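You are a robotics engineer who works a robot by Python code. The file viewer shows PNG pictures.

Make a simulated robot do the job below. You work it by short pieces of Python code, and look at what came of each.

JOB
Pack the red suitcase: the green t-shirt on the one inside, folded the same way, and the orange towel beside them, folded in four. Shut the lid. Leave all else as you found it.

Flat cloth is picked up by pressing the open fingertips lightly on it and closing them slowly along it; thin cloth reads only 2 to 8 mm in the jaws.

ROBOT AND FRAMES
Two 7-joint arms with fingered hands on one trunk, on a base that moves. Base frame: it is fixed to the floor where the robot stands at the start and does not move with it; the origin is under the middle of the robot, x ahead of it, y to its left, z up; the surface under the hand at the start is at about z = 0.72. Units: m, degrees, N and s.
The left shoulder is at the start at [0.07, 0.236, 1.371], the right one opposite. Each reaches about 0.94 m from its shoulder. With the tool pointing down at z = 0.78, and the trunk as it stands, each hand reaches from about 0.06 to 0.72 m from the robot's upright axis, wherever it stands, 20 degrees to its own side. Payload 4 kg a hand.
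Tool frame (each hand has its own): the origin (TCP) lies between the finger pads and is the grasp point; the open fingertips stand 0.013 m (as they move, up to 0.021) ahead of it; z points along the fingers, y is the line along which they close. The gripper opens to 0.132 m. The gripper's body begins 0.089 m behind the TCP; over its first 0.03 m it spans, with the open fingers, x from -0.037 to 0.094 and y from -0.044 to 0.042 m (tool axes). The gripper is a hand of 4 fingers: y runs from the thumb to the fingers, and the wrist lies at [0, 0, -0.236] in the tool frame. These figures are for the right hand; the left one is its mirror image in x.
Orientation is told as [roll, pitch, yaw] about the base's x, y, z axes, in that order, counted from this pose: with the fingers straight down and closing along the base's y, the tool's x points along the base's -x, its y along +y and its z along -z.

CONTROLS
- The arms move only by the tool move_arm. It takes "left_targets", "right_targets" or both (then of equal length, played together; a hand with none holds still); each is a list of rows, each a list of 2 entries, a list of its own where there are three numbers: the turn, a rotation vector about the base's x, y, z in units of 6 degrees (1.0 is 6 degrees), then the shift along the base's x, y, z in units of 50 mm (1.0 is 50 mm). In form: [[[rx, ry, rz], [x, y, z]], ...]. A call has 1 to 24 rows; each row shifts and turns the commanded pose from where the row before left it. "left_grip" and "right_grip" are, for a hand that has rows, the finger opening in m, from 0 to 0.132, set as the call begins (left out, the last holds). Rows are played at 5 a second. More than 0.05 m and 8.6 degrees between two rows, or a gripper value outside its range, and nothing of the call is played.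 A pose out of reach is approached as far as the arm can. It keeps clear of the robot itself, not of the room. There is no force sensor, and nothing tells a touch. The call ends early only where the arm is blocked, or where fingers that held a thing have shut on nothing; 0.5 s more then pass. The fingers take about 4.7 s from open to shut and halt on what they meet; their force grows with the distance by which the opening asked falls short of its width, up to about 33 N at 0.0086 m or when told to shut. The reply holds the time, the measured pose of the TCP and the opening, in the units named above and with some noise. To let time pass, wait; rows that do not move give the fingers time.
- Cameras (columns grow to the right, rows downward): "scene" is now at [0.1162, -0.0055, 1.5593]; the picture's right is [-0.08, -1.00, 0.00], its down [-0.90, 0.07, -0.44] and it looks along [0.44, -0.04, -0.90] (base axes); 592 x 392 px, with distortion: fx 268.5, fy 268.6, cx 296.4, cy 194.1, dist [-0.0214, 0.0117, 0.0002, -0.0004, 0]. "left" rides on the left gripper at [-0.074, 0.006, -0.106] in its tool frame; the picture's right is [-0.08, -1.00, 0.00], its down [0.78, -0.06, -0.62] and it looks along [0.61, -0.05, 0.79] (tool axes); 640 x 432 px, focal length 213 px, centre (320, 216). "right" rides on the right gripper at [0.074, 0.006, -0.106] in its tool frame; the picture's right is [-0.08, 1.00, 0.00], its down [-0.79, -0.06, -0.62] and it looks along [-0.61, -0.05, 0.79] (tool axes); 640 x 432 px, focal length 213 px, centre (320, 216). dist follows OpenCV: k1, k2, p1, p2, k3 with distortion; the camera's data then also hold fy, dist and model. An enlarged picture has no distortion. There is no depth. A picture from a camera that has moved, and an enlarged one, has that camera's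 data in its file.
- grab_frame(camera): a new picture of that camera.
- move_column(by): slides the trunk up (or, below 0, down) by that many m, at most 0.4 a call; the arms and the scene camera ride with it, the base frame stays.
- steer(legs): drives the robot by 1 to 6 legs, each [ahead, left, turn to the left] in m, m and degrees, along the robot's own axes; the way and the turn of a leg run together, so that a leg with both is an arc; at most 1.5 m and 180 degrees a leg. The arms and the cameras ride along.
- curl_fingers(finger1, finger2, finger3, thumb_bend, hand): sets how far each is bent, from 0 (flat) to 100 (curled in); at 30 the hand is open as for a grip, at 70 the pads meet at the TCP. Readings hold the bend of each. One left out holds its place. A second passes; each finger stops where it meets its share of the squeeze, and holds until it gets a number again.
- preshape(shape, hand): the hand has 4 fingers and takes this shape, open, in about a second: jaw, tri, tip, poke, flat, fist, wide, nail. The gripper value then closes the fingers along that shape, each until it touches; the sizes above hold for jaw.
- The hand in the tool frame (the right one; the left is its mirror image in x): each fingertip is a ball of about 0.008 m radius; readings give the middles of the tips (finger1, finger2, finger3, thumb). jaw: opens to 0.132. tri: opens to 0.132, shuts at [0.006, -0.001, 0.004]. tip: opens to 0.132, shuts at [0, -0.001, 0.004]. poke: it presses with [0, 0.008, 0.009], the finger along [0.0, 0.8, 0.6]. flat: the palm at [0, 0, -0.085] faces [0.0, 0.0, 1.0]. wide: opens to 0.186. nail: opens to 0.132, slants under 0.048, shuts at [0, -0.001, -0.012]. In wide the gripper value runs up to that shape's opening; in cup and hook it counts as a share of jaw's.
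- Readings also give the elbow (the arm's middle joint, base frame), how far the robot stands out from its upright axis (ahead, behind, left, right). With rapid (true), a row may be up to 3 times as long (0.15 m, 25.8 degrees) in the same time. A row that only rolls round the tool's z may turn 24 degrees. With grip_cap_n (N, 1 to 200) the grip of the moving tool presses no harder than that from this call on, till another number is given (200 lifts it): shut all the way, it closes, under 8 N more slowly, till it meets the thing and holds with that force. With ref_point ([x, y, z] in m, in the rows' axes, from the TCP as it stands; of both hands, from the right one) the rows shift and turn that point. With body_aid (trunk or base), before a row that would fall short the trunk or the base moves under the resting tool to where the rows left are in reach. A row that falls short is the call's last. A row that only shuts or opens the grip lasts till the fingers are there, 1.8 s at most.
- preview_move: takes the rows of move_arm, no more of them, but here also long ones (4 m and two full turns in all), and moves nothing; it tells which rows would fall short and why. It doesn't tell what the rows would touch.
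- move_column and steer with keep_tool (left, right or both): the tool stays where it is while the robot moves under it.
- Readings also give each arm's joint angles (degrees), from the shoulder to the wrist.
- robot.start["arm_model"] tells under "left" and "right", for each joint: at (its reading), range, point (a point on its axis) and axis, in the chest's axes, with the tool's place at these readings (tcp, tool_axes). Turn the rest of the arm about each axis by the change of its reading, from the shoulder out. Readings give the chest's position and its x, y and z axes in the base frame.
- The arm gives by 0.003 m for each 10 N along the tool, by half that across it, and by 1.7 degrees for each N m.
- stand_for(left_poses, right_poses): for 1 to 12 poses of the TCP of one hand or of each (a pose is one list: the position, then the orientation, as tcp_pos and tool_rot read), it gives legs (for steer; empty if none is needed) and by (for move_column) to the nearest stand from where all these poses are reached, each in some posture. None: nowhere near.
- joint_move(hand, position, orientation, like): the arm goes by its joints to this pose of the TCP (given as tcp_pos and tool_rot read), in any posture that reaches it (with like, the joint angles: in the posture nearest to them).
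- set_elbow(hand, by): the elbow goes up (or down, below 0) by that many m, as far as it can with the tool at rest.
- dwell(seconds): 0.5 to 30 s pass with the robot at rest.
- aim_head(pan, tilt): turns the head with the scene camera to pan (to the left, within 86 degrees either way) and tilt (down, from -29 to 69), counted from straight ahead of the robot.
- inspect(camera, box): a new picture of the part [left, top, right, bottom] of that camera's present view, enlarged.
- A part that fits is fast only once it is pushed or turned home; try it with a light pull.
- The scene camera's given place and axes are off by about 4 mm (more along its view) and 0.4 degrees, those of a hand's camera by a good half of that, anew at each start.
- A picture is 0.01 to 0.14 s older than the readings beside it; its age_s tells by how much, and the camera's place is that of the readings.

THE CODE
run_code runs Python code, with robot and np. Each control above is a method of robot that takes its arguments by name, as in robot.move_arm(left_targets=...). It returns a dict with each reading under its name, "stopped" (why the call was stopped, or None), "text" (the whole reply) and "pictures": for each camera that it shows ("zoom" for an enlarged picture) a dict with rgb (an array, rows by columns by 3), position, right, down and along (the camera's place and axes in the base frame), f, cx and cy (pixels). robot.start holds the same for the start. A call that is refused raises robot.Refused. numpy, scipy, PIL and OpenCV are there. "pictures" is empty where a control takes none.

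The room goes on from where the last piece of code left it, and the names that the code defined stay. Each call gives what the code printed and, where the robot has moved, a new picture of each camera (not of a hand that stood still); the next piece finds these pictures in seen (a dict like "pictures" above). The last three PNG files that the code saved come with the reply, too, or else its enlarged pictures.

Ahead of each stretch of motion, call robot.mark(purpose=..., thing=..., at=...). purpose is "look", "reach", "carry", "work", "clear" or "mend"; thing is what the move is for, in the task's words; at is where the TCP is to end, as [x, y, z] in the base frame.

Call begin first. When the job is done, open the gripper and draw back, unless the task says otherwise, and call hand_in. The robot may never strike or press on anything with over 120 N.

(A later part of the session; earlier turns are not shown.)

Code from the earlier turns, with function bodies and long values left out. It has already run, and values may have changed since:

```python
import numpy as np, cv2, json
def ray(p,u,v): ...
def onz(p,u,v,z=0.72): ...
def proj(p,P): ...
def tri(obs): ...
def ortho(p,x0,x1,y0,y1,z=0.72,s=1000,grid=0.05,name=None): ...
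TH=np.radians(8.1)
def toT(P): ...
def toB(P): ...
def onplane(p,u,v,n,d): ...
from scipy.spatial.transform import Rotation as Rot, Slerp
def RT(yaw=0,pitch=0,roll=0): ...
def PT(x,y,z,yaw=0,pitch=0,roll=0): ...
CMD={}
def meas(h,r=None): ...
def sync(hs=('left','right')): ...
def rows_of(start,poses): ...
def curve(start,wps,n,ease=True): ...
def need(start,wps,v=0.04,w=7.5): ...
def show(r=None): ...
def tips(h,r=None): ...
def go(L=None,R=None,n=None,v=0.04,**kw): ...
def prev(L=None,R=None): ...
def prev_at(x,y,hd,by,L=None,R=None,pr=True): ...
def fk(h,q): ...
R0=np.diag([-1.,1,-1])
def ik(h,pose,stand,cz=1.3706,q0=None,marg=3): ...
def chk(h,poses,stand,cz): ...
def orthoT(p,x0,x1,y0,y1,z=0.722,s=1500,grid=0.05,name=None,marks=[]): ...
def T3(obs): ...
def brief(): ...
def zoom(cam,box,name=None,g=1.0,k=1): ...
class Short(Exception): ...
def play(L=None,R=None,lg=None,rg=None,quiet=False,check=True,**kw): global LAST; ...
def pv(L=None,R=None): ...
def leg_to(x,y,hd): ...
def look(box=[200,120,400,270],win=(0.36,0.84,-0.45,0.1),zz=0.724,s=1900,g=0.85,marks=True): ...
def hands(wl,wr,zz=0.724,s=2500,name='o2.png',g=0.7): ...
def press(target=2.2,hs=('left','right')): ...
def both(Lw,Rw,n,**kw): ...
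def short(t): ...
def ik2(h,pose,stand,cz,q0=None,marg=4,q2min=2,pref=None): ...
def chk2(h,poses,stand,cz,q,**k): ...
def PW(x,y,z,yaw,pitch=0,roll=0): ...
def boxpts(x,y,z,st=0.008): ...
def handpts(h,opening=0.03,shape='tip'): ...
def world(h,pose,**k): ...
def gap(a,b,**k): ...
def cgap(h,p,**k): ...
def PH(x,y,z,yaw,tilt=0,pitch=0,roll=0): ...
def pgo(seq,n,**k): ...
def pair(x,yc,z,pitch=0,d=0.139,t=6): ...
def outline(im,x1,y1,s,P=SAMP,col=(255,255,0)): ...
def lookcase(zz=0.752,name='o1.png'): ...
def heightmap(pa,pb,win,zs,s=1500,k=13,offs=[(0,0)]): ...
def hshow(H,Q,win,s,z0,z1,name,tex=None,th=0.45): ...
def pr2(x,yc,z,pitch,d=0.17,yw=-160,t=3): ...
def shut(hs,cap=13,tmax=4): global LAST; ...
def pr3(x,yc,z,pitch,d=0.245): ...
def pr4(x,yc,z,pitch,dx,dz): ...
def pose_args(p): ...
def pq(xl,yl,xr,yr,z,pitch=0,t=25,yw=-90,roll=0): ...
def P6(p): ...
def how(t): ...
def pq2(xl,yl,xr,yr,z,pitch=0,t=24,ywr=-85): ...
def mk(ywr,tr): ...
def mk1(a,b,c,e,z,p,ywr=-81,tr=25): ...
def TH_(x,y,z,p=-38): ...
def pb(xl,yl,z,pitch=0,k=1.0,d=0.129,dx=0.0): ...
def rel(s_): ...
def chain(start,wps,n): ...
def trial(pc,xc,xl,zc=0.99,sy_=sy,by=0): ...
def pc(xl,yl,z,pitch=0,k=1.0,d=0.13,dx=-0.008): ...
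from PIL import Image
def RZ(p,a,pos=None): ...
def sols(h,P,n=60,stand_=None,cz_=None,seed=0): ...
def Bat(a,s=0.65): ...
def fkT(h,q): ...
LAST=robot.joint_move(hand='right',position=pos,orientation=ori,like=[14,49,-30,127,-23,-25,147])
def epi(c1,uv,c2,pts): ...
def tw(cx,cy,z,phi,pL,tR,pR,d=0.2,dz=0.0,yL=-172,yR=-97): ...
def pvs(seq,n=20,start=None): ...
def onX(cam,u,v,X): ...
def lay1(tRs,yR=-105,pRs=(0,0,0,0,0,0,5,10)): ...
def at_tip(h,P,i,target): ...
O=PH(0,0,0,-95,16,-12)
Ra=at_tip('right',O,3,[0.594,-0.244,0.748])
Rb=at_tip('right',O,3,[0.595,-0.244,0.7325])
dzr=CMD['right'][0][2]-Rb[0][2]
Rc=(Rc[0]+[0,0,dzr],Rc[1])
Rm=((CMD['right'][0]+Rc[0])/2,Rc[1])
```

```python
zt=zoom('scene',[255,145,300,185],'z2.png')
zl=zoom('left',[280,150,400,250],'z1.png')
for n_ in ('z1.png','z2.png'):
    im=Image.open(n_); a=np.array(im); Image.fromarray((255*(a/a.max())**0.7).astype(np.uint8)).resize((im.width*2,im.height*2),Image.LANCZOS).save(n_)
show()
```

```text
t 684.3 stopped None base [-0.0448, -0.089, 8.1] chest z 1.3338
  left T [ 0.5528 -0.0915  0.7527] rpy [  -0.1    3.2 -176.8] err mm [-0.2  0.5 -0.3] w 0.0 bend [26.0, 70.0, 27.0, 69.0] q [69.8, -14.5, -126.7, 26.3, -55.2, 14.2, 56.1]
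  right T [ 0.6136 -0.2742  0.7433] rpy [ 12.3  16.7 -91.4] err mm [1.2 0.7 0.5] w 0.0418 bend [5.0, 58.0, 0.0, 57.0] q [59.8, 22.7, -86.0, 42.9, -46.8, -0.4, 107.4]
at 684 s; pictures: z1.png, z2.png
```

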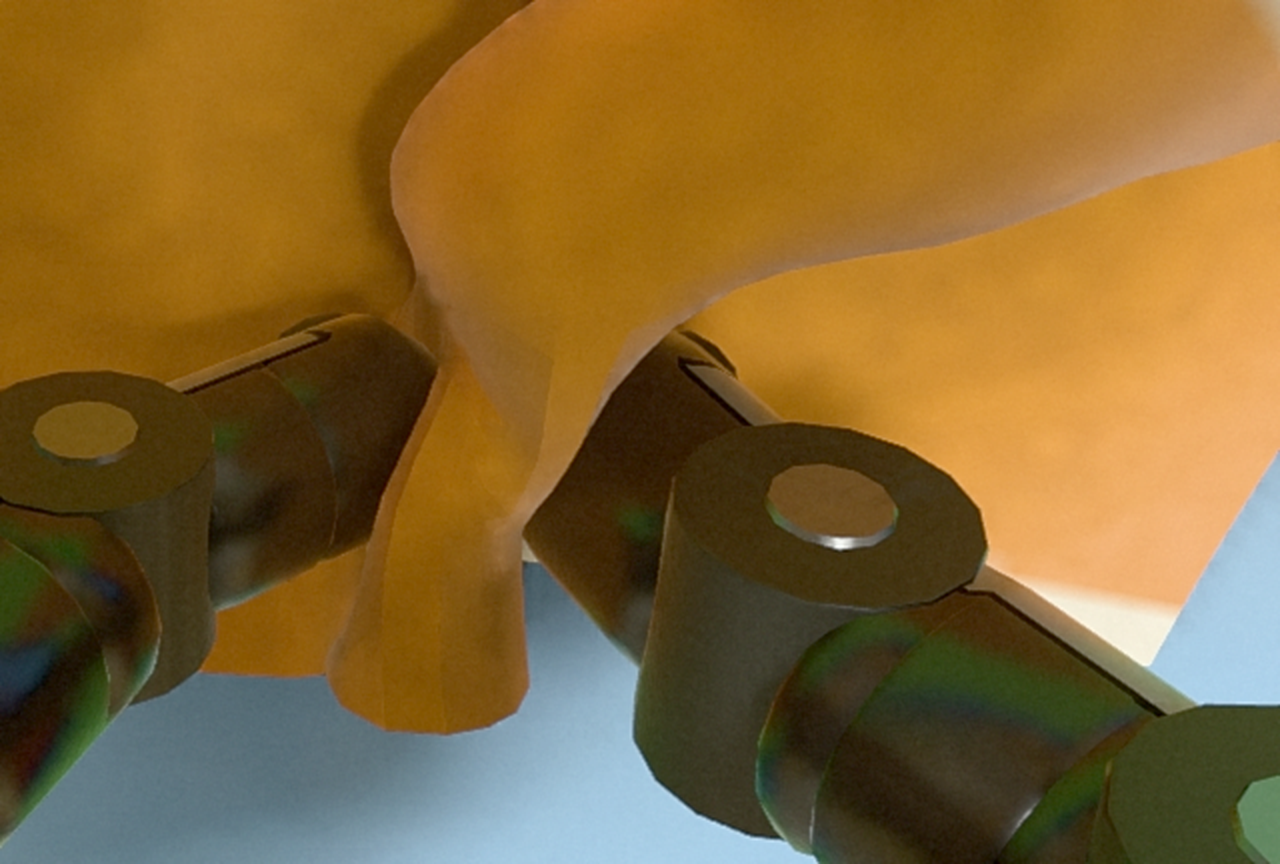

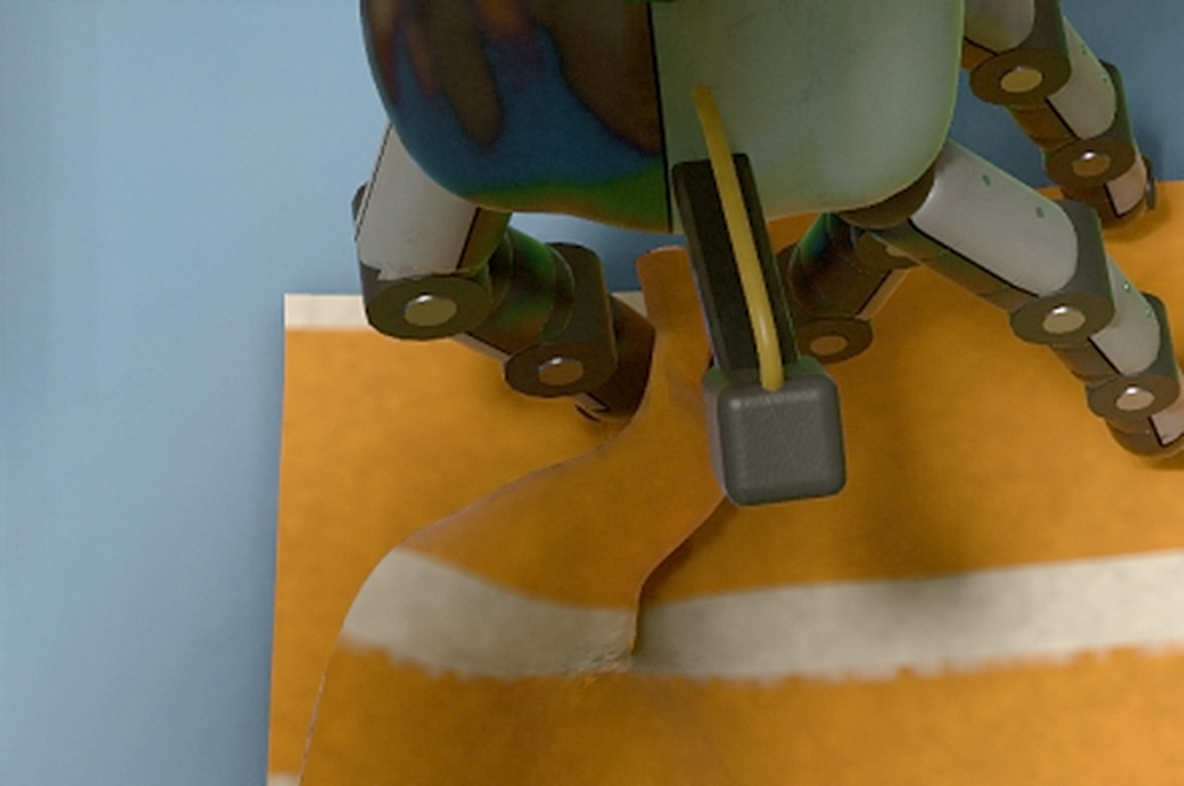

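```python
Lw=[PH(0.551,-0.092,0.785,-177,0,-5),PH(0.543,-0.098,0.818,-177,0,-12)]
print(gap(Lw[-1],CMD['right'],opening=0.04,shape='tip'))
go(Lw,None,n=4,quiet=True); brief()
zt=zoom('scene',[250,135,305,185],'z2.png')
zl=zoom('left',[250,60,450,250],'z1.png')
for n_ in ('z1.png','z2.png'):
    im=Image.open(n_); a=np.array(im); Image.fromarray((255*(a/a.max())**0.7).astype(np.uint8)).resize((im.width*2,im.height*2),Image.LANCZOS).save(n_)
```

```text
0.011244271009226096
685.6  | l cmd z 0.8180 dz 1.8 tipz [3.5 6.1 4.3 3.7] tipy [ 77.9   7.8  77.3 -11.7] w 0.0000 | r cmd z 0.7428 dz 1.1 tipz [ -8.3   4.9 -13.    4.6] tipy [ 98.   28.3 102.5 -30.4] w 0.0407
at 686 s; pictures: scene, left, z1.png, z2.png
```

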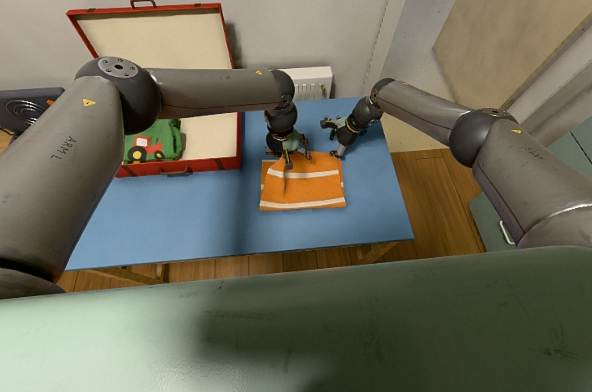

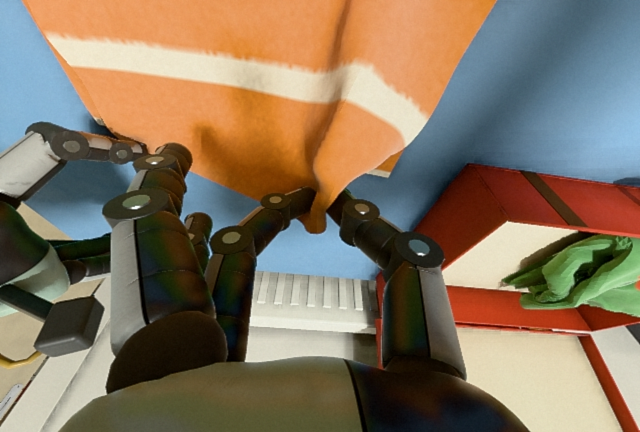

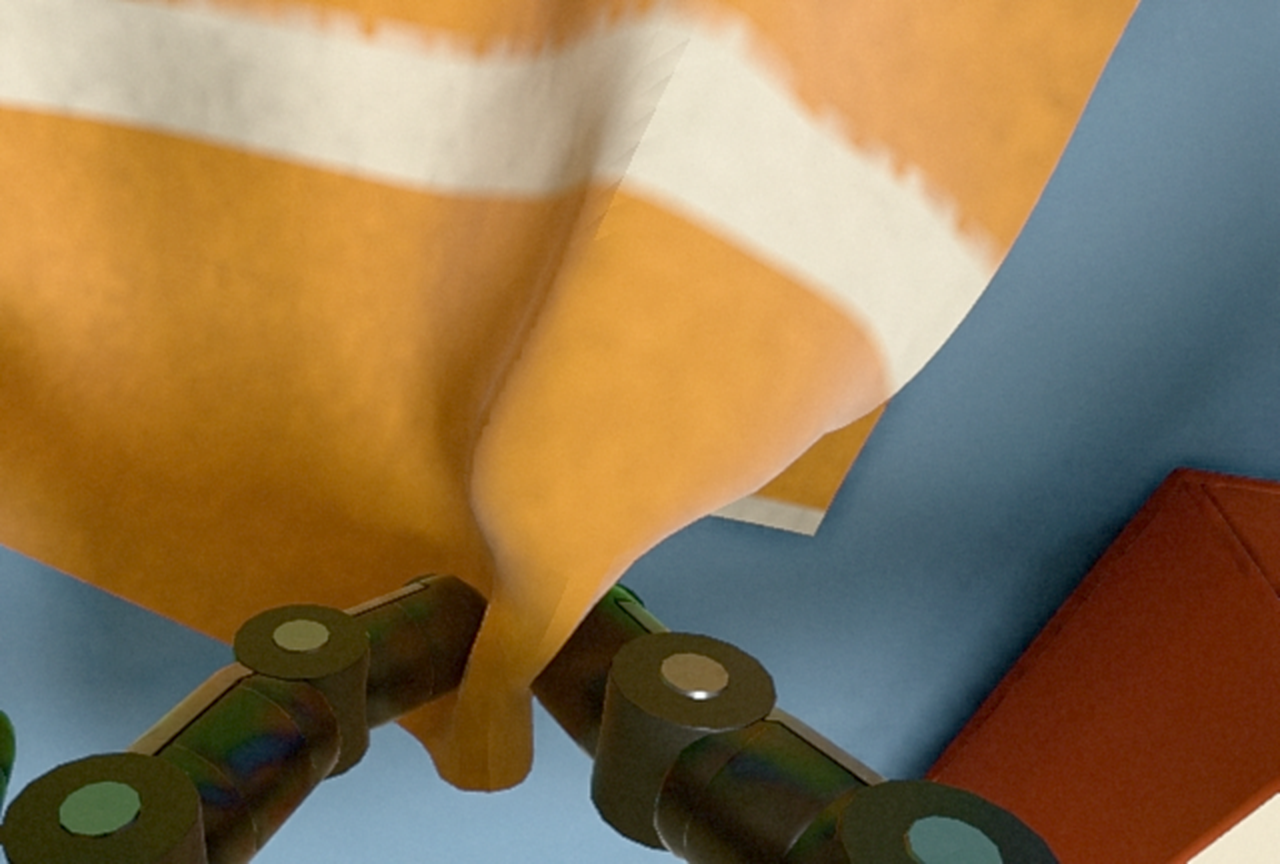

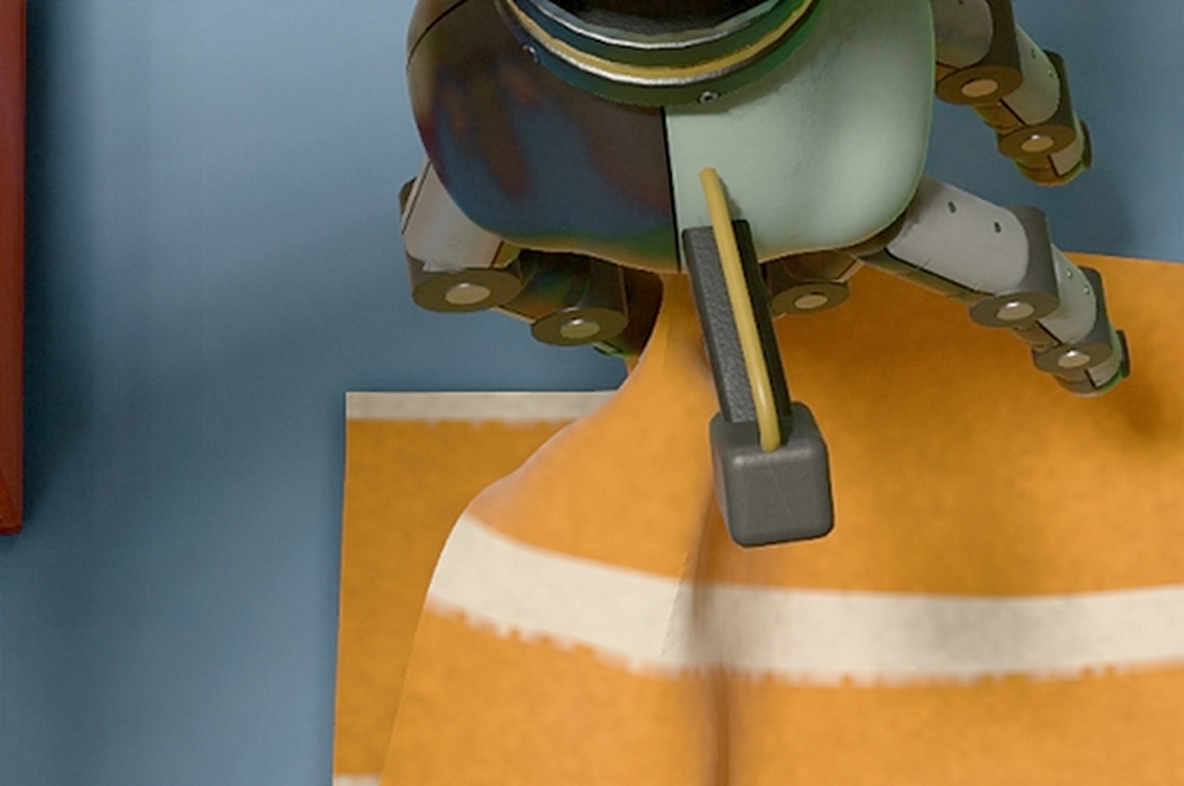

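```python
Lw=[PH(0.546,-0.083,0.818,-177,0,-12),PH(0.548,-0.06,0.82,-177,0,-12)]
print([round(gap(p,CMD['right'],opening=o_,shape='tip'),3) for p,o_ in ((CMD['left'],0.03),(Lw[0],0.04),(Lw[1],0.06))])
rows=[PH(0.544,-0.095,0.818,-177,0,-12),PH(0.545,-0.091,0.818,-177,0,-12),PH(0.546,-0.086,0.818,-177,0,-12),PH(0.547,-0.080,0.818,-177,0,-12),PH(0.548,-0.072,0.819,-177,0,-12),PH(0.548,-0.064,0.82,-177,0,-12),PH(0.548,-0.06,0.82,-177,0,-12)]
play(rows,None,lg=0.055,quiet=True); brief()
zt=look(box=[220,120,380,240],win=(0.33,0.66,-0.36,0.06),zz=0.731,s=2500)
```

```text
[np.float64(0.011), np.float64(0.02), np.float64(0.039)]
688.2  | l cmd z 0.8200 dz -0.1 tipz [ -7.6   5.1 -12.5   4.8] tipy [ 97.6  36.2 102.9 -38.3] w 0.0560 | r cmd z 0.7428 dz 0.7 tipz [ -8.3   4.9 -13.    3.4] tipy [ 98.   28.3 102.5 -30.7] w 0.0412
at 688 s; pictures: scene, left, o1.png
```

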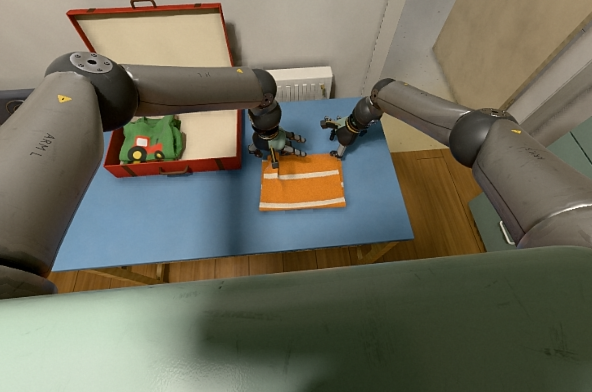

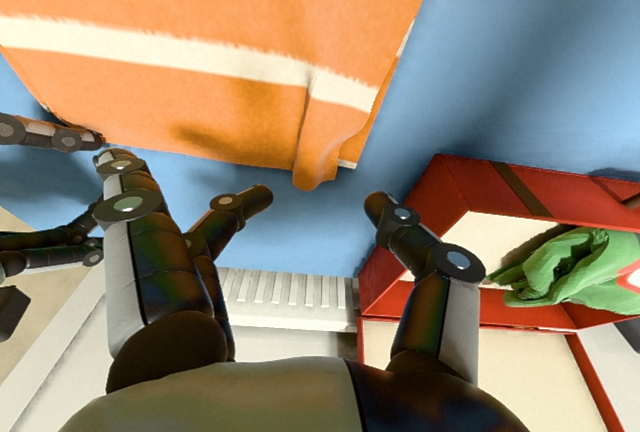

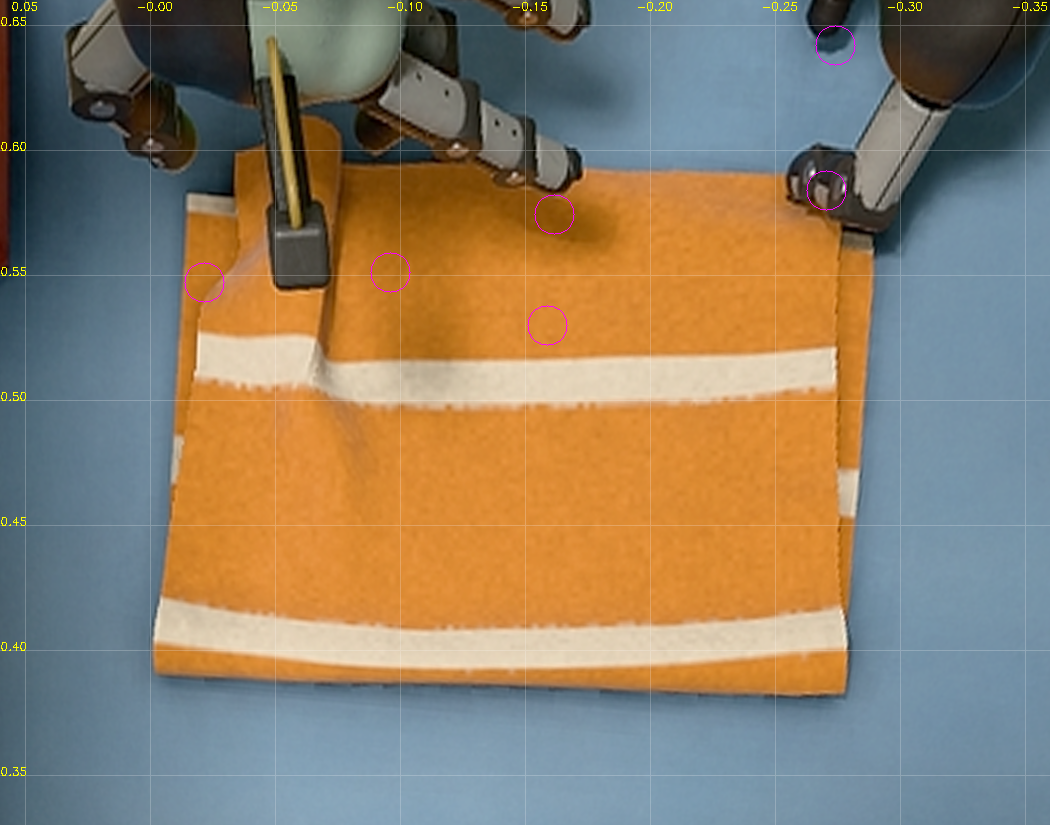

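```python
zl=zoom('left',[270,70,420,200],'z1.png')
zt=zoom('scene',[252,140,292,180],'z2.png')
for n_ in ('z1.png','z2.png'):
    im=Image.open(n_); a=np.array(im); Image.fromarray((255*(a/a.max())**0.8).astype(np.uint8)).resize((im.width*2,im.height*2),Image.LANCZOS).save(n_)
hands((0.56,-0.06),None,zz=0.728,s=3500)
```

```text
at 688 s; pictures: z1.png, z2.png, o2.png
```

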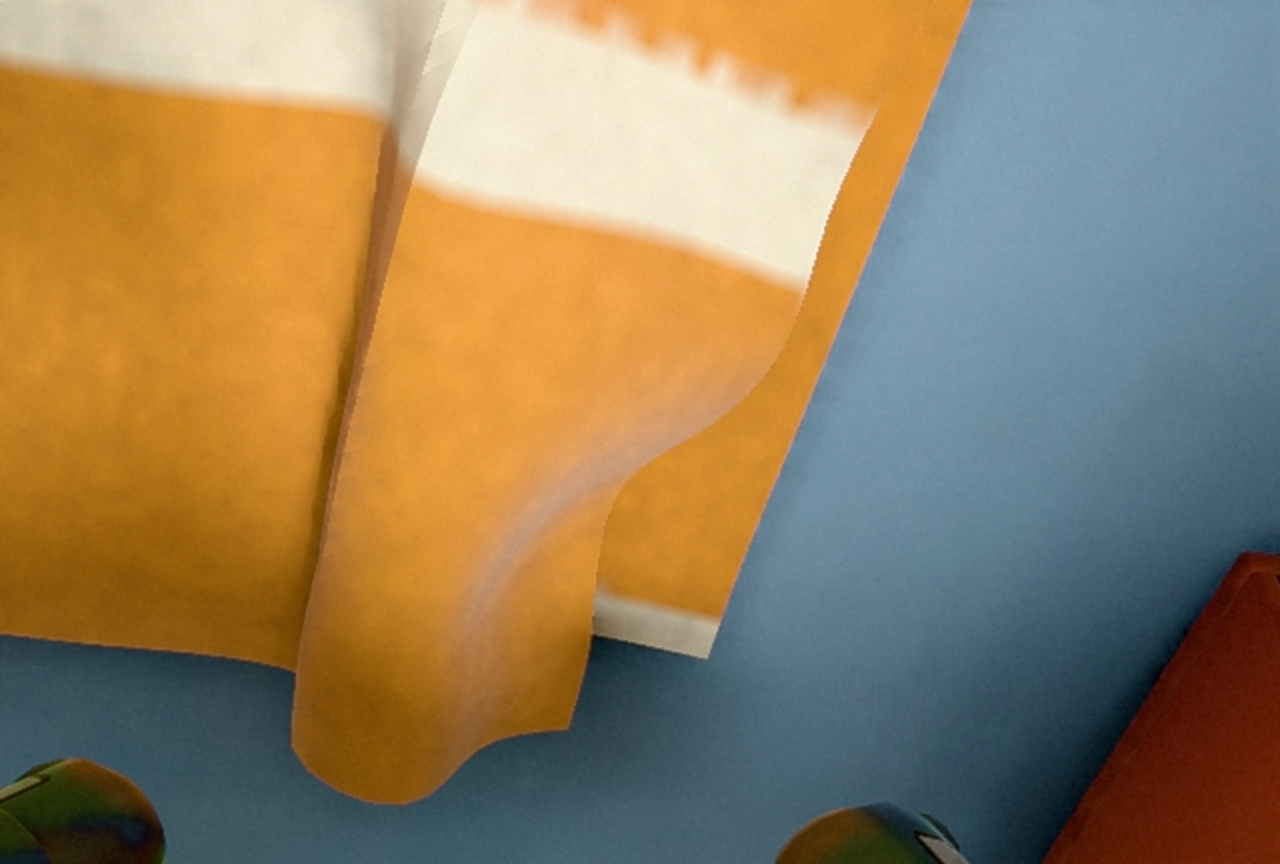

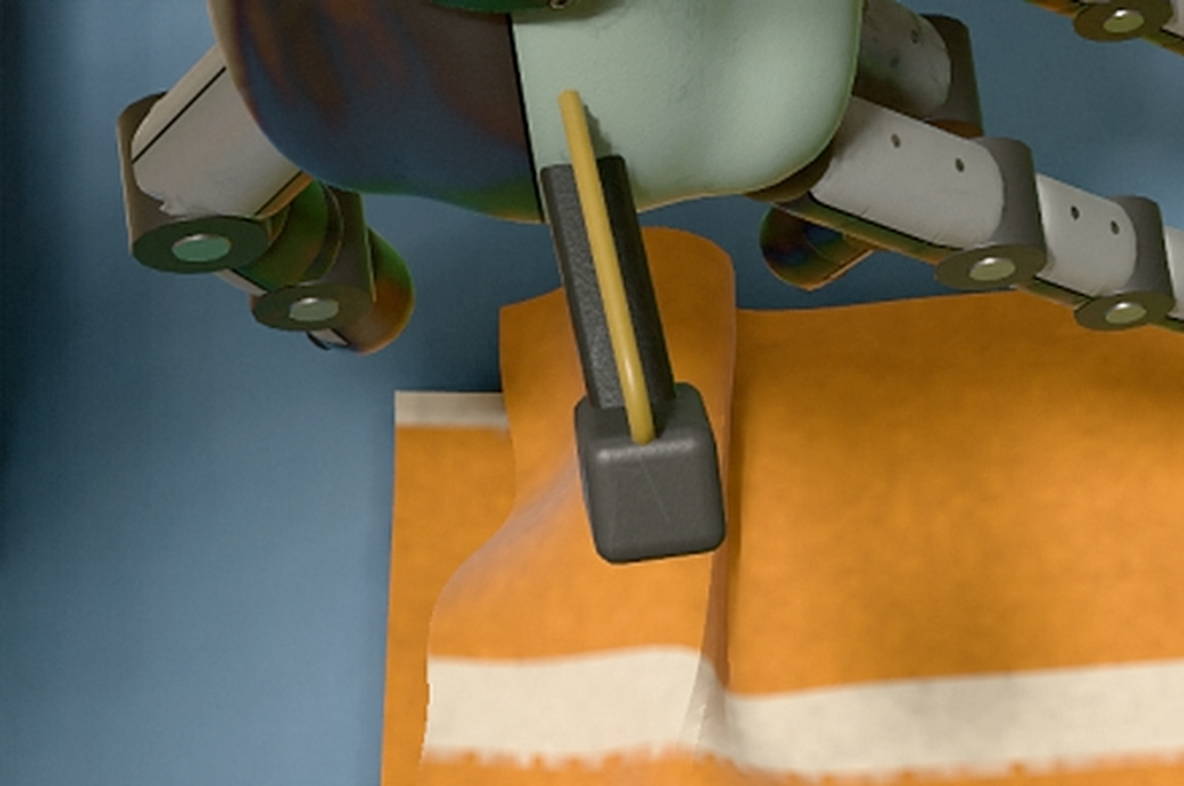

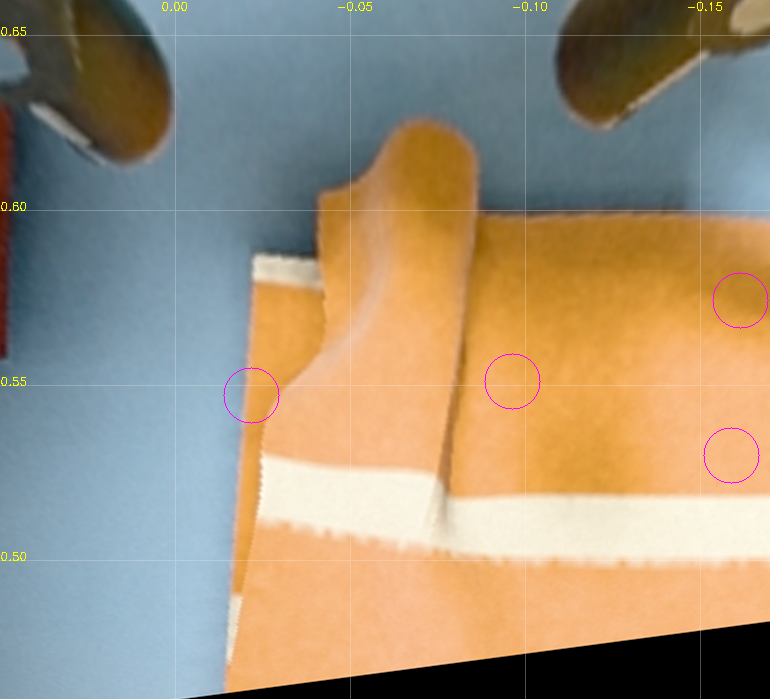

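```python
for yw,tl,pt in ((-90,-14,-14),(-90,-14,-22),(-110,-14,-20),(-125,-10,-18)):
    OL=PH(0,0,0,yw,tl,pt)
    La=at_tip('left',OL,3,[0.596,-0.046,0.752]); Lb=at_tip('left',OL,3,[0.596,-0.047,0.7325]); Lc=at_tip('left',OL,3,[0.594,-0.023,0.7325])
    W=[PH(0.58,-0.05,0.81,(yw-177)/2,tl/2,-14),La,Lb,Lc]
    print(yw,tl,pt,toT(Lb[0]),how(pv(curve(CMD['left'],W,16),None)),[round(cgap('left',p,opening=0.056,shape='tip'),3) for p in W],[round(gap(p,CMD['right'],opening=0.056,shape='tip'),3) for p in W])
```

```text
-90 -14 -14 [ 0.632  -0.0458  0.7463] OK [np.float64(0.061), np.float64(0.054), np.float64(0.046), np.float64(0.024)] [np.float64(0.068), np.float64(0.096), np.float64(0.093), np.float64(0.117)]
-90 -14 -22 [ 0.6298 -0.0458  0.7512] OK [np.float64(0.061), np.float64(0.051), np.float64(0.044), np.float64(0.022)] [np.float64(0.068), np.float64(0.095), np.float64(0.093), np.float64(0.117)]
-110 -14 -20 [ 0.6286 -0.059   0.7493] OK [np.float64(0.055), np.float64(0.058), np.float64(0.048), np.float64(0.028)] [np.float64(0.058), np.float64(0.079), np.float64(0.076), np.float64(0.1)]
-125 -10 -18 [ 0.6248 -0.0683  0.7468] OK [np.float64(0.051), np.float64(0.07), np.float64(0.061), np.float64(0.04)] [np.float64(0.053), np.float64(0.066), np.float64(0.066), np.float64(0.089)]
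at 688 s; pictures: scene
```

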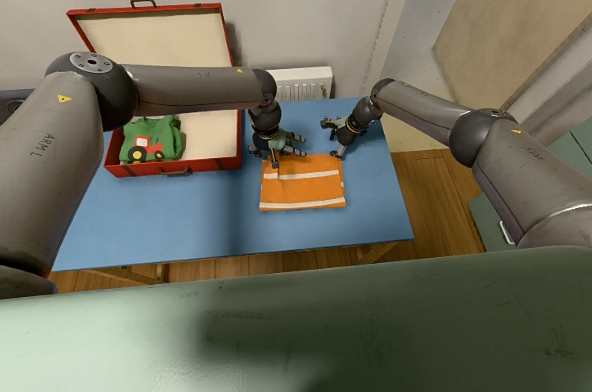

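```python
OL=PH(0,0,0,-125,-10,-16)
La=at_tip('left',OL,3,[0.596,-0.0455,0.748]); Lb=at_tip('left',OL,3,[0.596,-0.0465,0.7325])
robot.mark(purpose='work',thing='orange towel',at=[float(v) for v in at_tip('left',OL,3,[0.594,-0.023,0.7325])[0]])
go([PH(0.595,-0.055,0.80,-148,-5,-14),La],None,n=9)
hands((0.58,-0.06),None,zz=0.728,s=3500)
```

```text
t 690.7 stopped None base [-0.0448, -0.089, 8.1] chest z 1.3344
  left T [ 0.6279 -0.0685  0.7608] rpy [  13.    -0.4 -126.2] err mm [ 2.8 -1.3 -0.5] w 0.0558 bend [4.0, 53.0, 1.0, 53.0] q [67.9, -13.0, -133.9, 15.5, -40.6, 24.8, 106.2]
  right T [ 0.6131 -0.2746  0.7433] rpy [ 12.2  16.7 -91.4] err mm [0.8 0.2 0.5] w 0.041 bend [5.0, 58.0, 0.0, 58.0] q [59.7, 22.6, -86.0, 42.7, -46.8, -0.3, 107.3]
at 691 s; pictures: scene, left, o2.png
```

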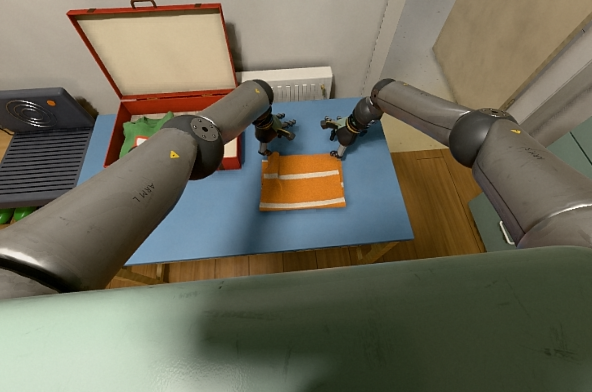

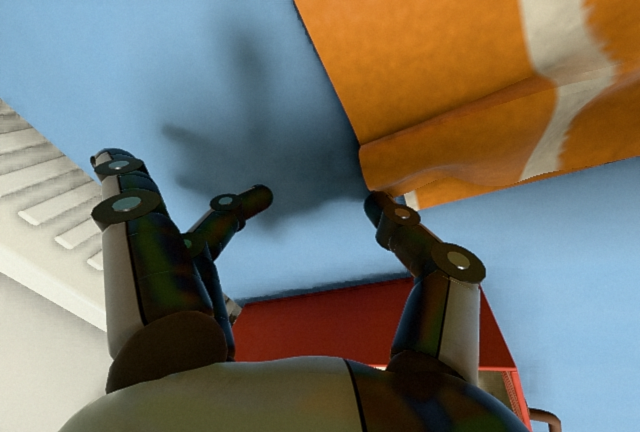

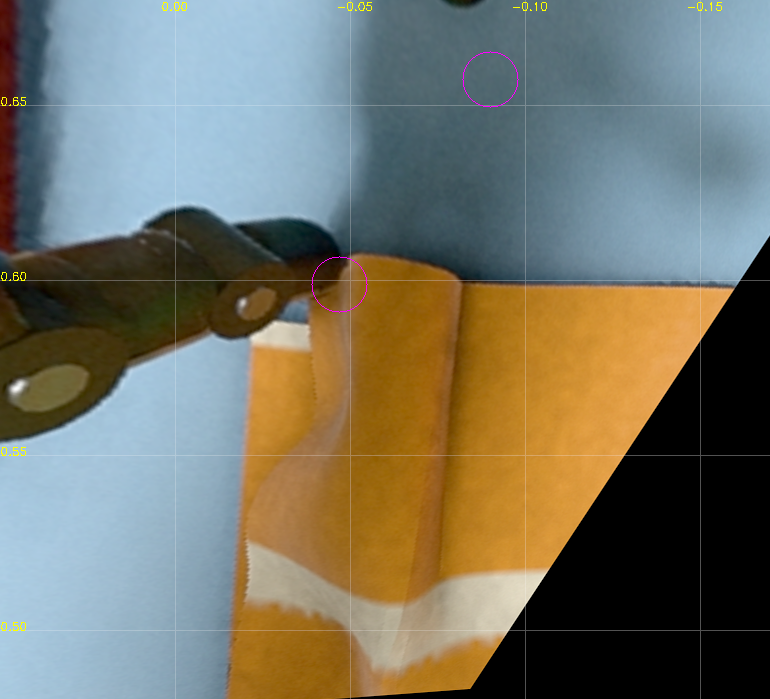

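```python
OL=PH(0,0,0,-125,-10,-18)
Lb=at_tip('left',OL,3,[0.5925,-0.046,0.7325])
go([Lb],None,n=3,quiet=True); brief(); print(toT(tips('left')[3]) if np.size(tips('left')[3])==3 else tips('left')[3])
press(1.2,hs=('left',))
hands((0.58,-0.06),None,zz=0.728,s=3500)
```

```text
691.7  | l cmd z 0.7468 dz 0.6 tipz [ -8.2   5.1 -12.5   3.9] tipy [ 98.2  36.2 102.9 -36.2] w 0.0553 | r cmd z 0.7428 dz 0.2 tipz [ -8.3   4.9 -13.    3.7] tipy [ 98.   28.3 102.5 -28.6] w 0.0412
[ 0.5823 -0.1324  0.7347]
at 692 s; pictures: scene, left, o2.png
```

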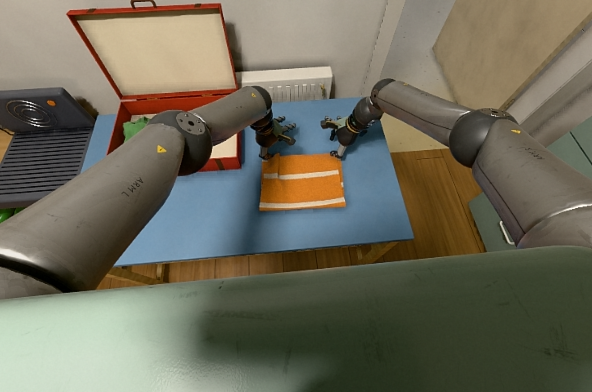

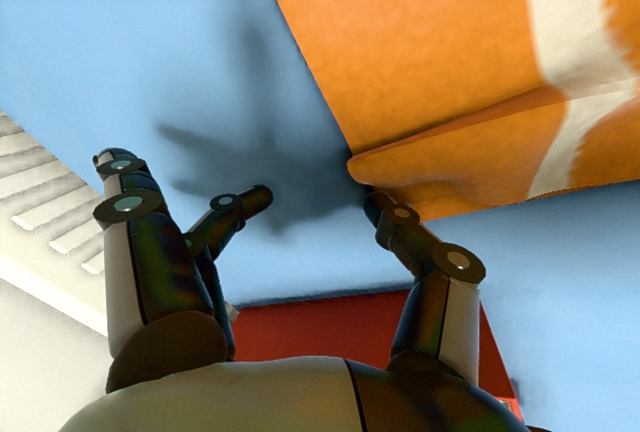

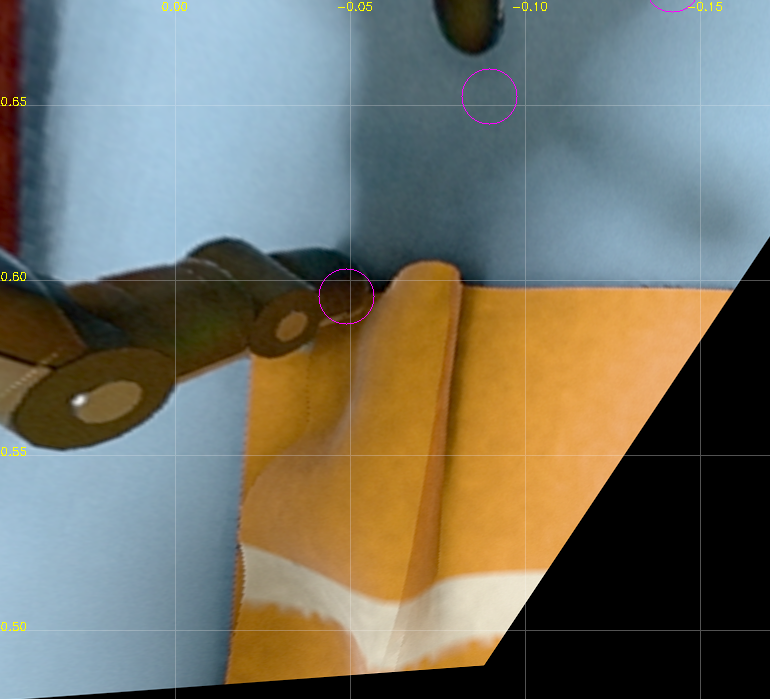

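```python
def sh(h,dx,dy,dz=0): return (CMD[h][0]+Rot.from_euler('z',TH).apply([dx,dy,dz]),CMD[h][1])
both([sh('left',0,0.001,-0.0012),sh('left',-0.002,0.014,-0.0012),sh('left',-0.003,0.028,-0.0012)],[sh('right',0,0,-0.0006),sh('right',0,-0.005,-0.0006),sh('right',-0.001,-0.010,-0.0006)],6,quiet=True); brief()
zt=look(box=[220,120,380,240],win=(0.33,0.66,-0.36,0.06),zz=0.731,s=2500,marks=False)
```

```text
693.2  | l cmd z 0.7456 dz 1.1 tipz [ -8.2   5.1 -12.5   3.3] tipy [ 98.2  36.2 102.9 -36.3] w 0.0549 | r cmd z 0.7422 dz 1.4 tipz [ -8.3   4.9 -13.    4. ] tipy [ 98.   28.3 102.5 -30.4] w 0.0407
at 693 s; pictures: scene, right, left, o1.png
```

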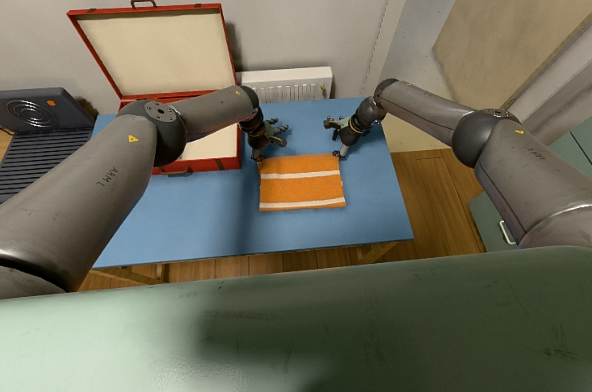

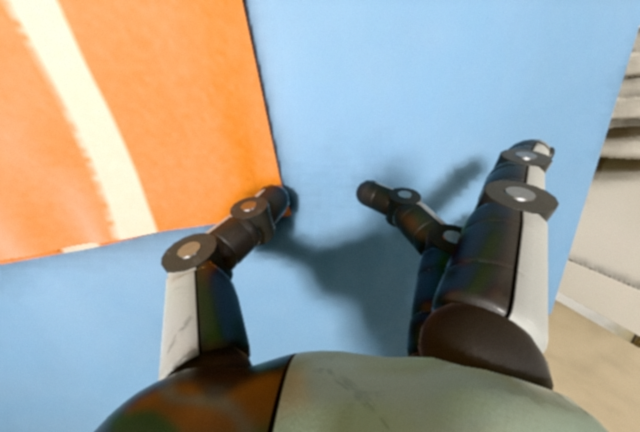

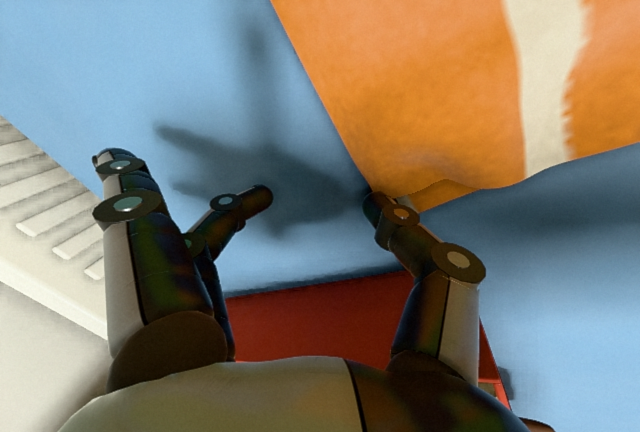

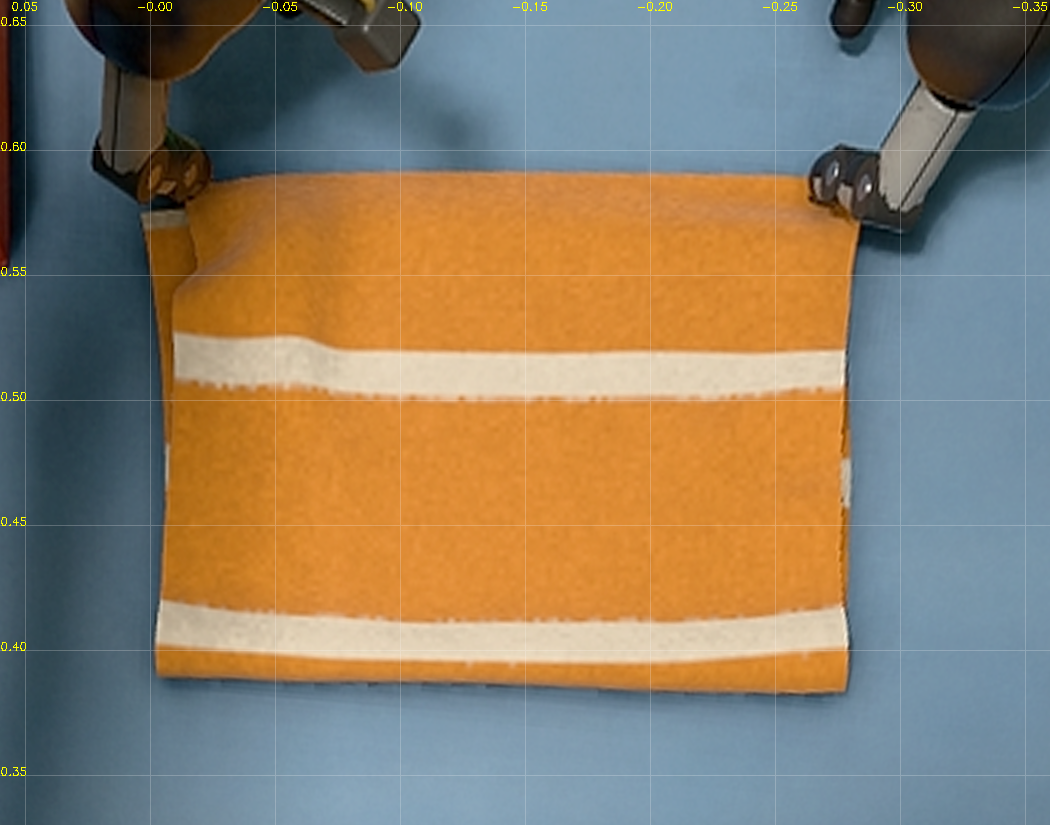

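```python
robot.mark(purpose='clear',thing='orange towel',at=[float(v) for v in toB([0.56,-0.05,0.83])])
Lw=[sh('left',0,0,0.03),PH(0.565,-0.06,0.83,-145,-5,-12)]
Rw=[sh('right',0,0,0.03),PH(0.52,-0.37,0.85,-105,18,-15)]
both(Lw,Rw,8)
zt=look(box=[220,120,380,240],win=(0.33,0.66,-0.36,0.06),zz=0.731,s=2500,marks=False)
Ph=PH(0.487,-0.14,0.79,180,0,0,1.5)
print([q.round(0).tolist() for q in sols('left',Ph,30)])
print(how(pv([Ph,PH(0.487,-0.14,0.74,180,0,0,1.5),PH(0.49,-0.12,0.93,180,0,-5,0)],None)))
```

```text
t 695.4 stopped None base [-0.0448, -0.089, 8.1] chest z 1.3346
  left T [ 0.5654 -0.0594  0.83  ] rpy [   6.7    4.8 -144.8] err mm [ 0.3  0.7 -0. ] w 0.0562 bend [1.0, 53.0, 1.0, 53.0] q [86.0, 2.0, -126.3, 62.1, -49.4, 6.3, 101.2]
  right T [ 0.5203 -0.3701  0.8499] rpy [ 15.8  21.1 -99.4] err mm [ 0.4 -0.1 -0.1] w 0.0405 bend [5.0, 58.0, 0.0, 58.0] q [56.5, 58.5, -79.4, 92.4, -45.7, -10.3, 125.4]
[]
OK
at 695 s; pictures: scene, right, left, o1.png
```

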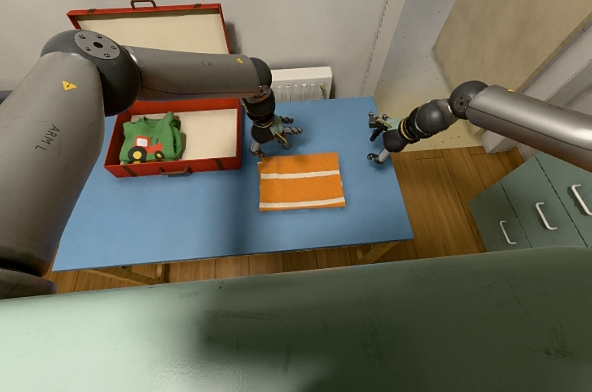

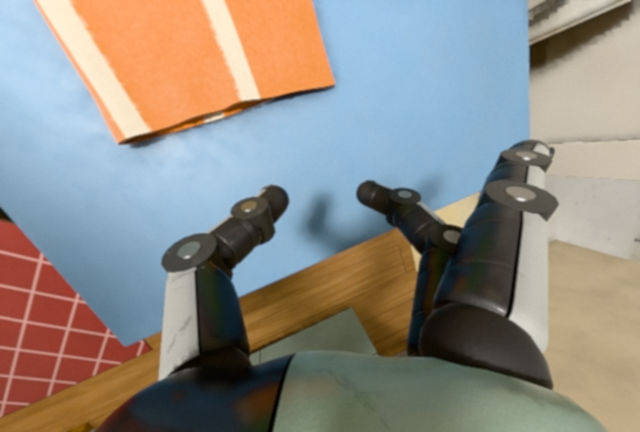

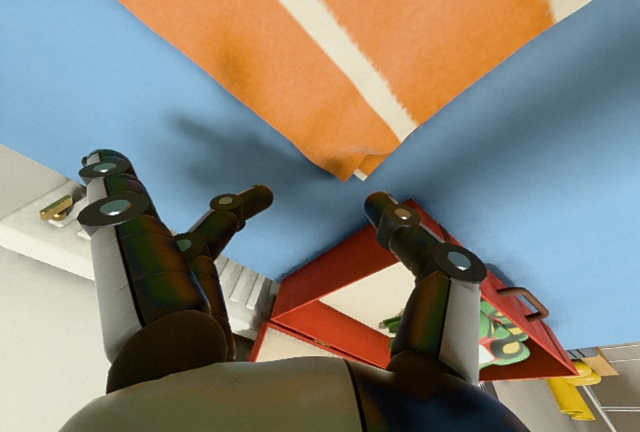

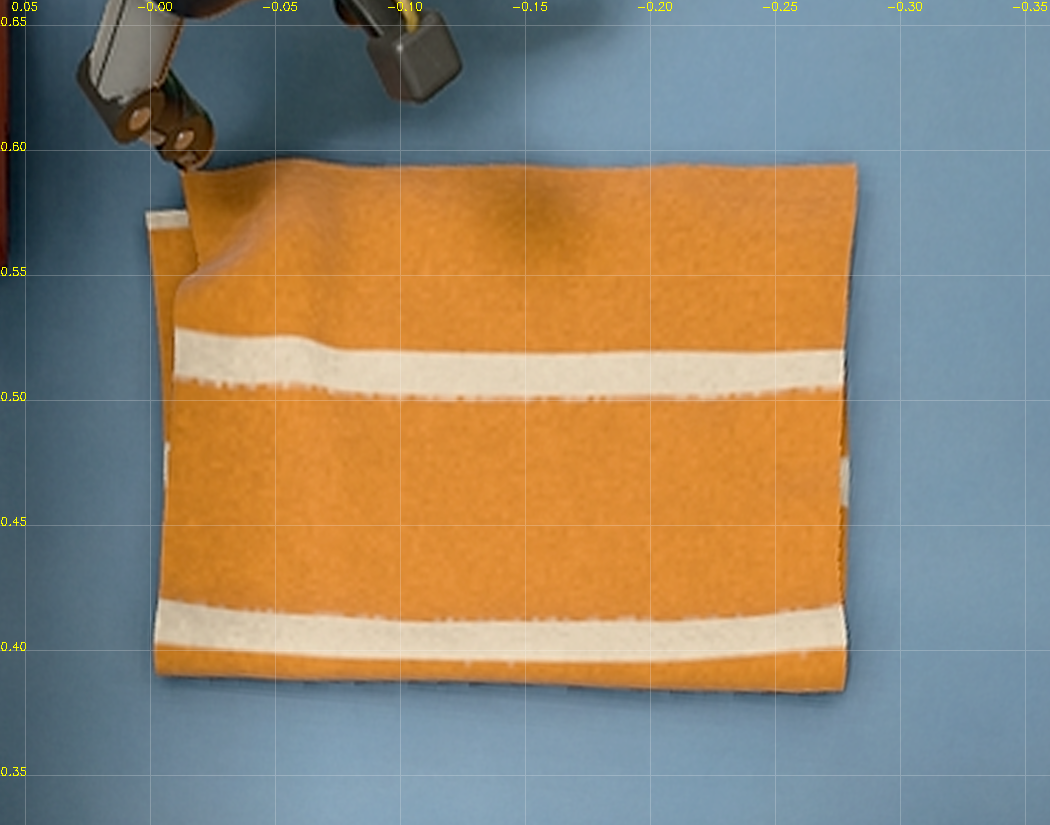

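```python
Rw=[PH(0.50,-0.27,0.85,-55,8,-6,0),PH(0.487,-0.142,0.79,0,0,0,1.5),PH(0.487,-0.142,0.74,0,0,0,1.5),PH(0.50,-0.13,0.96,0,0,-10,0)]
print(how(pv(None,curve(CMD['right'],Rw,20))))
Lrest=[PH(0.50,0.05,0.87,-150,-3,-10),PH(0.40,0.22,0.88,-150,0,-10)]
print(how(pv(curve(CMD['left'],Lrest,12),None)))
for bx,by in ((0.06,0.15),(0.08,0.2),(0.04,0.1)):
    st=toB([bx,by,0])
    W=Rw[:2]+[PH(0.50+bx+0.057,-0.13+by+0.082,0.96,0,0,-10,0),PH(0.70,0.16,0.96,0,0,-3,0),PH(0.70,0.11,0.85,0,0,0,0),PH(0.70,0.16,0.81,0,0,0,-10),PH(0.70,0.215,0.76,0,0,0,-15)]
    print(bx,by,how(prev_at(st[0],st[1],8.1,0,None,W[2:],False)), [round(cgap('right',p,opening=0.03,shape='jaw'),3) for p in W[3:]])
print((Rot.from_euler('z',-TH)*PH(0,0,0,0,0,0,-15)[1]).apply([0,0,-1]))
```

```text
('13, 14, ', 'the arm would meet the', '0.006')
OK
0.06 0.15 ('1, 2, 3,', 'the arm would meet the', '0.029') [np.float64(0.138), np.float64(0.049), np.float64(0.058), np.float64(0.061)]
0.08 0.2 ('1, 2, 4,', 'the arm would meet the', '0.029') [np.float64(0.138), np.float64(0.049), np.float64(0.058), np.float64(0.061)]
0.04 0.1 ('1, 2, 3,', 'the arm would meet the', '0.029') [np.float64(0.138), np.float64(0.049), np.float64(0.058), np.float64(0.061)]
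[ 0.     -0.2588 -0.9659]
at 695 s; pictures: scene
```

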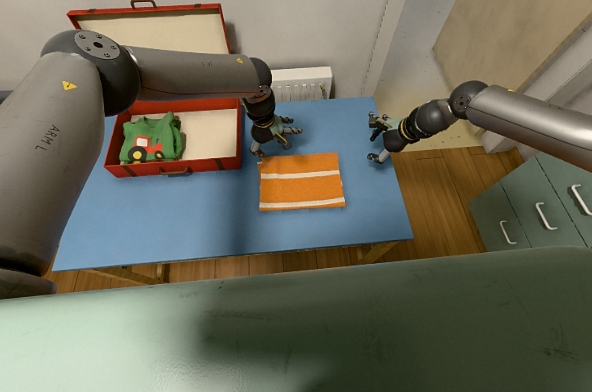

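```python
def sols(h,P,n=30,stand_=None,cz_=None,seed=0,q2min=-18):
    rng=np.random.default_rng(seed); out=[]
    for i in range(n):
        q0=np.array([rng.uniform(-20,70),rng.uniform(-10,50),rng.uniform(-90,10),rng.uniform(50,120),rng.uniform(-60,60),rng.uniform(-100,-20),rng.uniform(-150,150)])
        q,e,a=ik2(h,P,stand_ or tuple(LAST['robot x, y, heading']),cz_ or LAST['chest position'][2],q0,q2min=q2min)
        if e<1 and a<0.5 and all(np.abs(q-o).max()>14 for o in out): out.append(q)
    return sorted(out,key=lambda q:q[0])
for P in (PH(0.487,-0.142,0.79,0,0,0,1.5),PH(0.487,-0.142,0.74,0,0,0,1.5),PH(0.50,-0.14,0.93,0,0,-10,0)):
    print(toT(P[0])); 
    for q in sols('right',P,20): print('   ',q.round(0),fk('right',q)[2][3].round(2))
st=toB([0.08,0.2,0])
for P in (PH(0.70,0.16,0.93,0,0,-8,0),PH(0.70,0.215,0.76,0,0,0,-12)):
    print(toT(P[0])); 
    for q in sols('right',P,20,(st[0],st[1],8.1)): print('   ',q.round(0),fk('right',q)[2][3].round(2))
```

```text
[ 0.487 -0.142  0.79 ]
    [ 18.  -7. -16.  77.  -6. -96. -67.] [ 0.2  -0.18 -0.32]
    [ 18.  -7. -21.  77.  17. -96. -85.] [ 0.2  -0.18 -0.32]
    [ 19.  -8. -10.  75. -32. -96. -46.] [ 0.21 -0.18 -0.31]
    [  23.   -9.  -28.   70.   56.  -96. -117.] [ 0.22 -0.17 -0.3 ]
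    [ 29.  -7.  -6.  61. -80. -92.  -2.] [ 0.26 -0.19 -0.29]
    [ 54.  12. -70.  61. -80. -34.  39.] [ 0.35 -0.28 -0.19]
    [ 65.  13. -91.  64. -72. -18.  48.] [ 0.38 -0.28 -0.15]
[ 0.487 -0.142  0.74 ]
    [ 18.  -9. -19.  68.  13. -88. -83.] [ 0.2  -0.17 -0.32]
    [ 18.  -7. -17.  69.  -3. -88. -69.] [ 0.2  -0.18 -0.32]
    [ 19.  -6. -15.  68. -18. -87. -56.] [ 0.21 -0.19 -0.32]
    [  20.  -12.  -19.   64.   39.  -86. -107.] [ 0.21 -0.15 -0.31]
    [ 27.  -2. -17.  59. -57. -81. -17.] [ 0.25 -0.21 -0.29]
    [ 37.   4. -37.  52. -72. -63.   9.] [ 0.3  -0.24 -0.26]
    [ 59.  10. -87.  55. -67. -22.  39.] [ 0.36 -0.26 -0.18]
[ 0.5  -0.14  0.93]
    [  19.  -14.   -8.   96.  -35. -111.  -46.] [ 0.2  -0.15 -0.31]
    [  19.   -7.  -19.   98.  -11. -109.  -60.] [ 0.21 -0.18 -0.31]
    [  21.   -3.  -25.   98.    6. -109.  -70.] [ 0.22 -0.2  -0.31]
    [  25.    2.  -36.   97.   31. -111.  -85.] [ 0.24 -0.23 -0.3 ]
    [ 80.  19. -93.  89. -80. -19.  69.] [ 0.4  -0.32 -0.06]
[0.7  0.16 0.93]
    [  30.  -10.  -18.   81.   -7. -105.  -63.] [ 0.27 -0.17 -0.28]
    [  31.  -13.   -9.   79.  -30. -106.  -47.] [ 0.27 -0.15 -0.27]
    [  31.   -7.  -25.   80.   14. -105.  -78.] [ 0.27 -0.18 -0.28]
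    [  33.  -16.   -2.   75.  -51. -108.  -32.] [ 0.28 -0.14 -0.26]
    [  33.   -6.  -30.   79.   29. -106.  -88.] [ 0.28 -0.18 -0.27]
    [  37.   -5.  -38.   74.   54. -108. -106.] [ 0.3  -0.19 -0.26]
    [ 83.  10. -96.  67. -76. -10.  57.] [ 0.41 -0.26 -0.04]
[0.7   0.215 0.76 ]
at 695 s; pictures: none, as the robot has not moved
```

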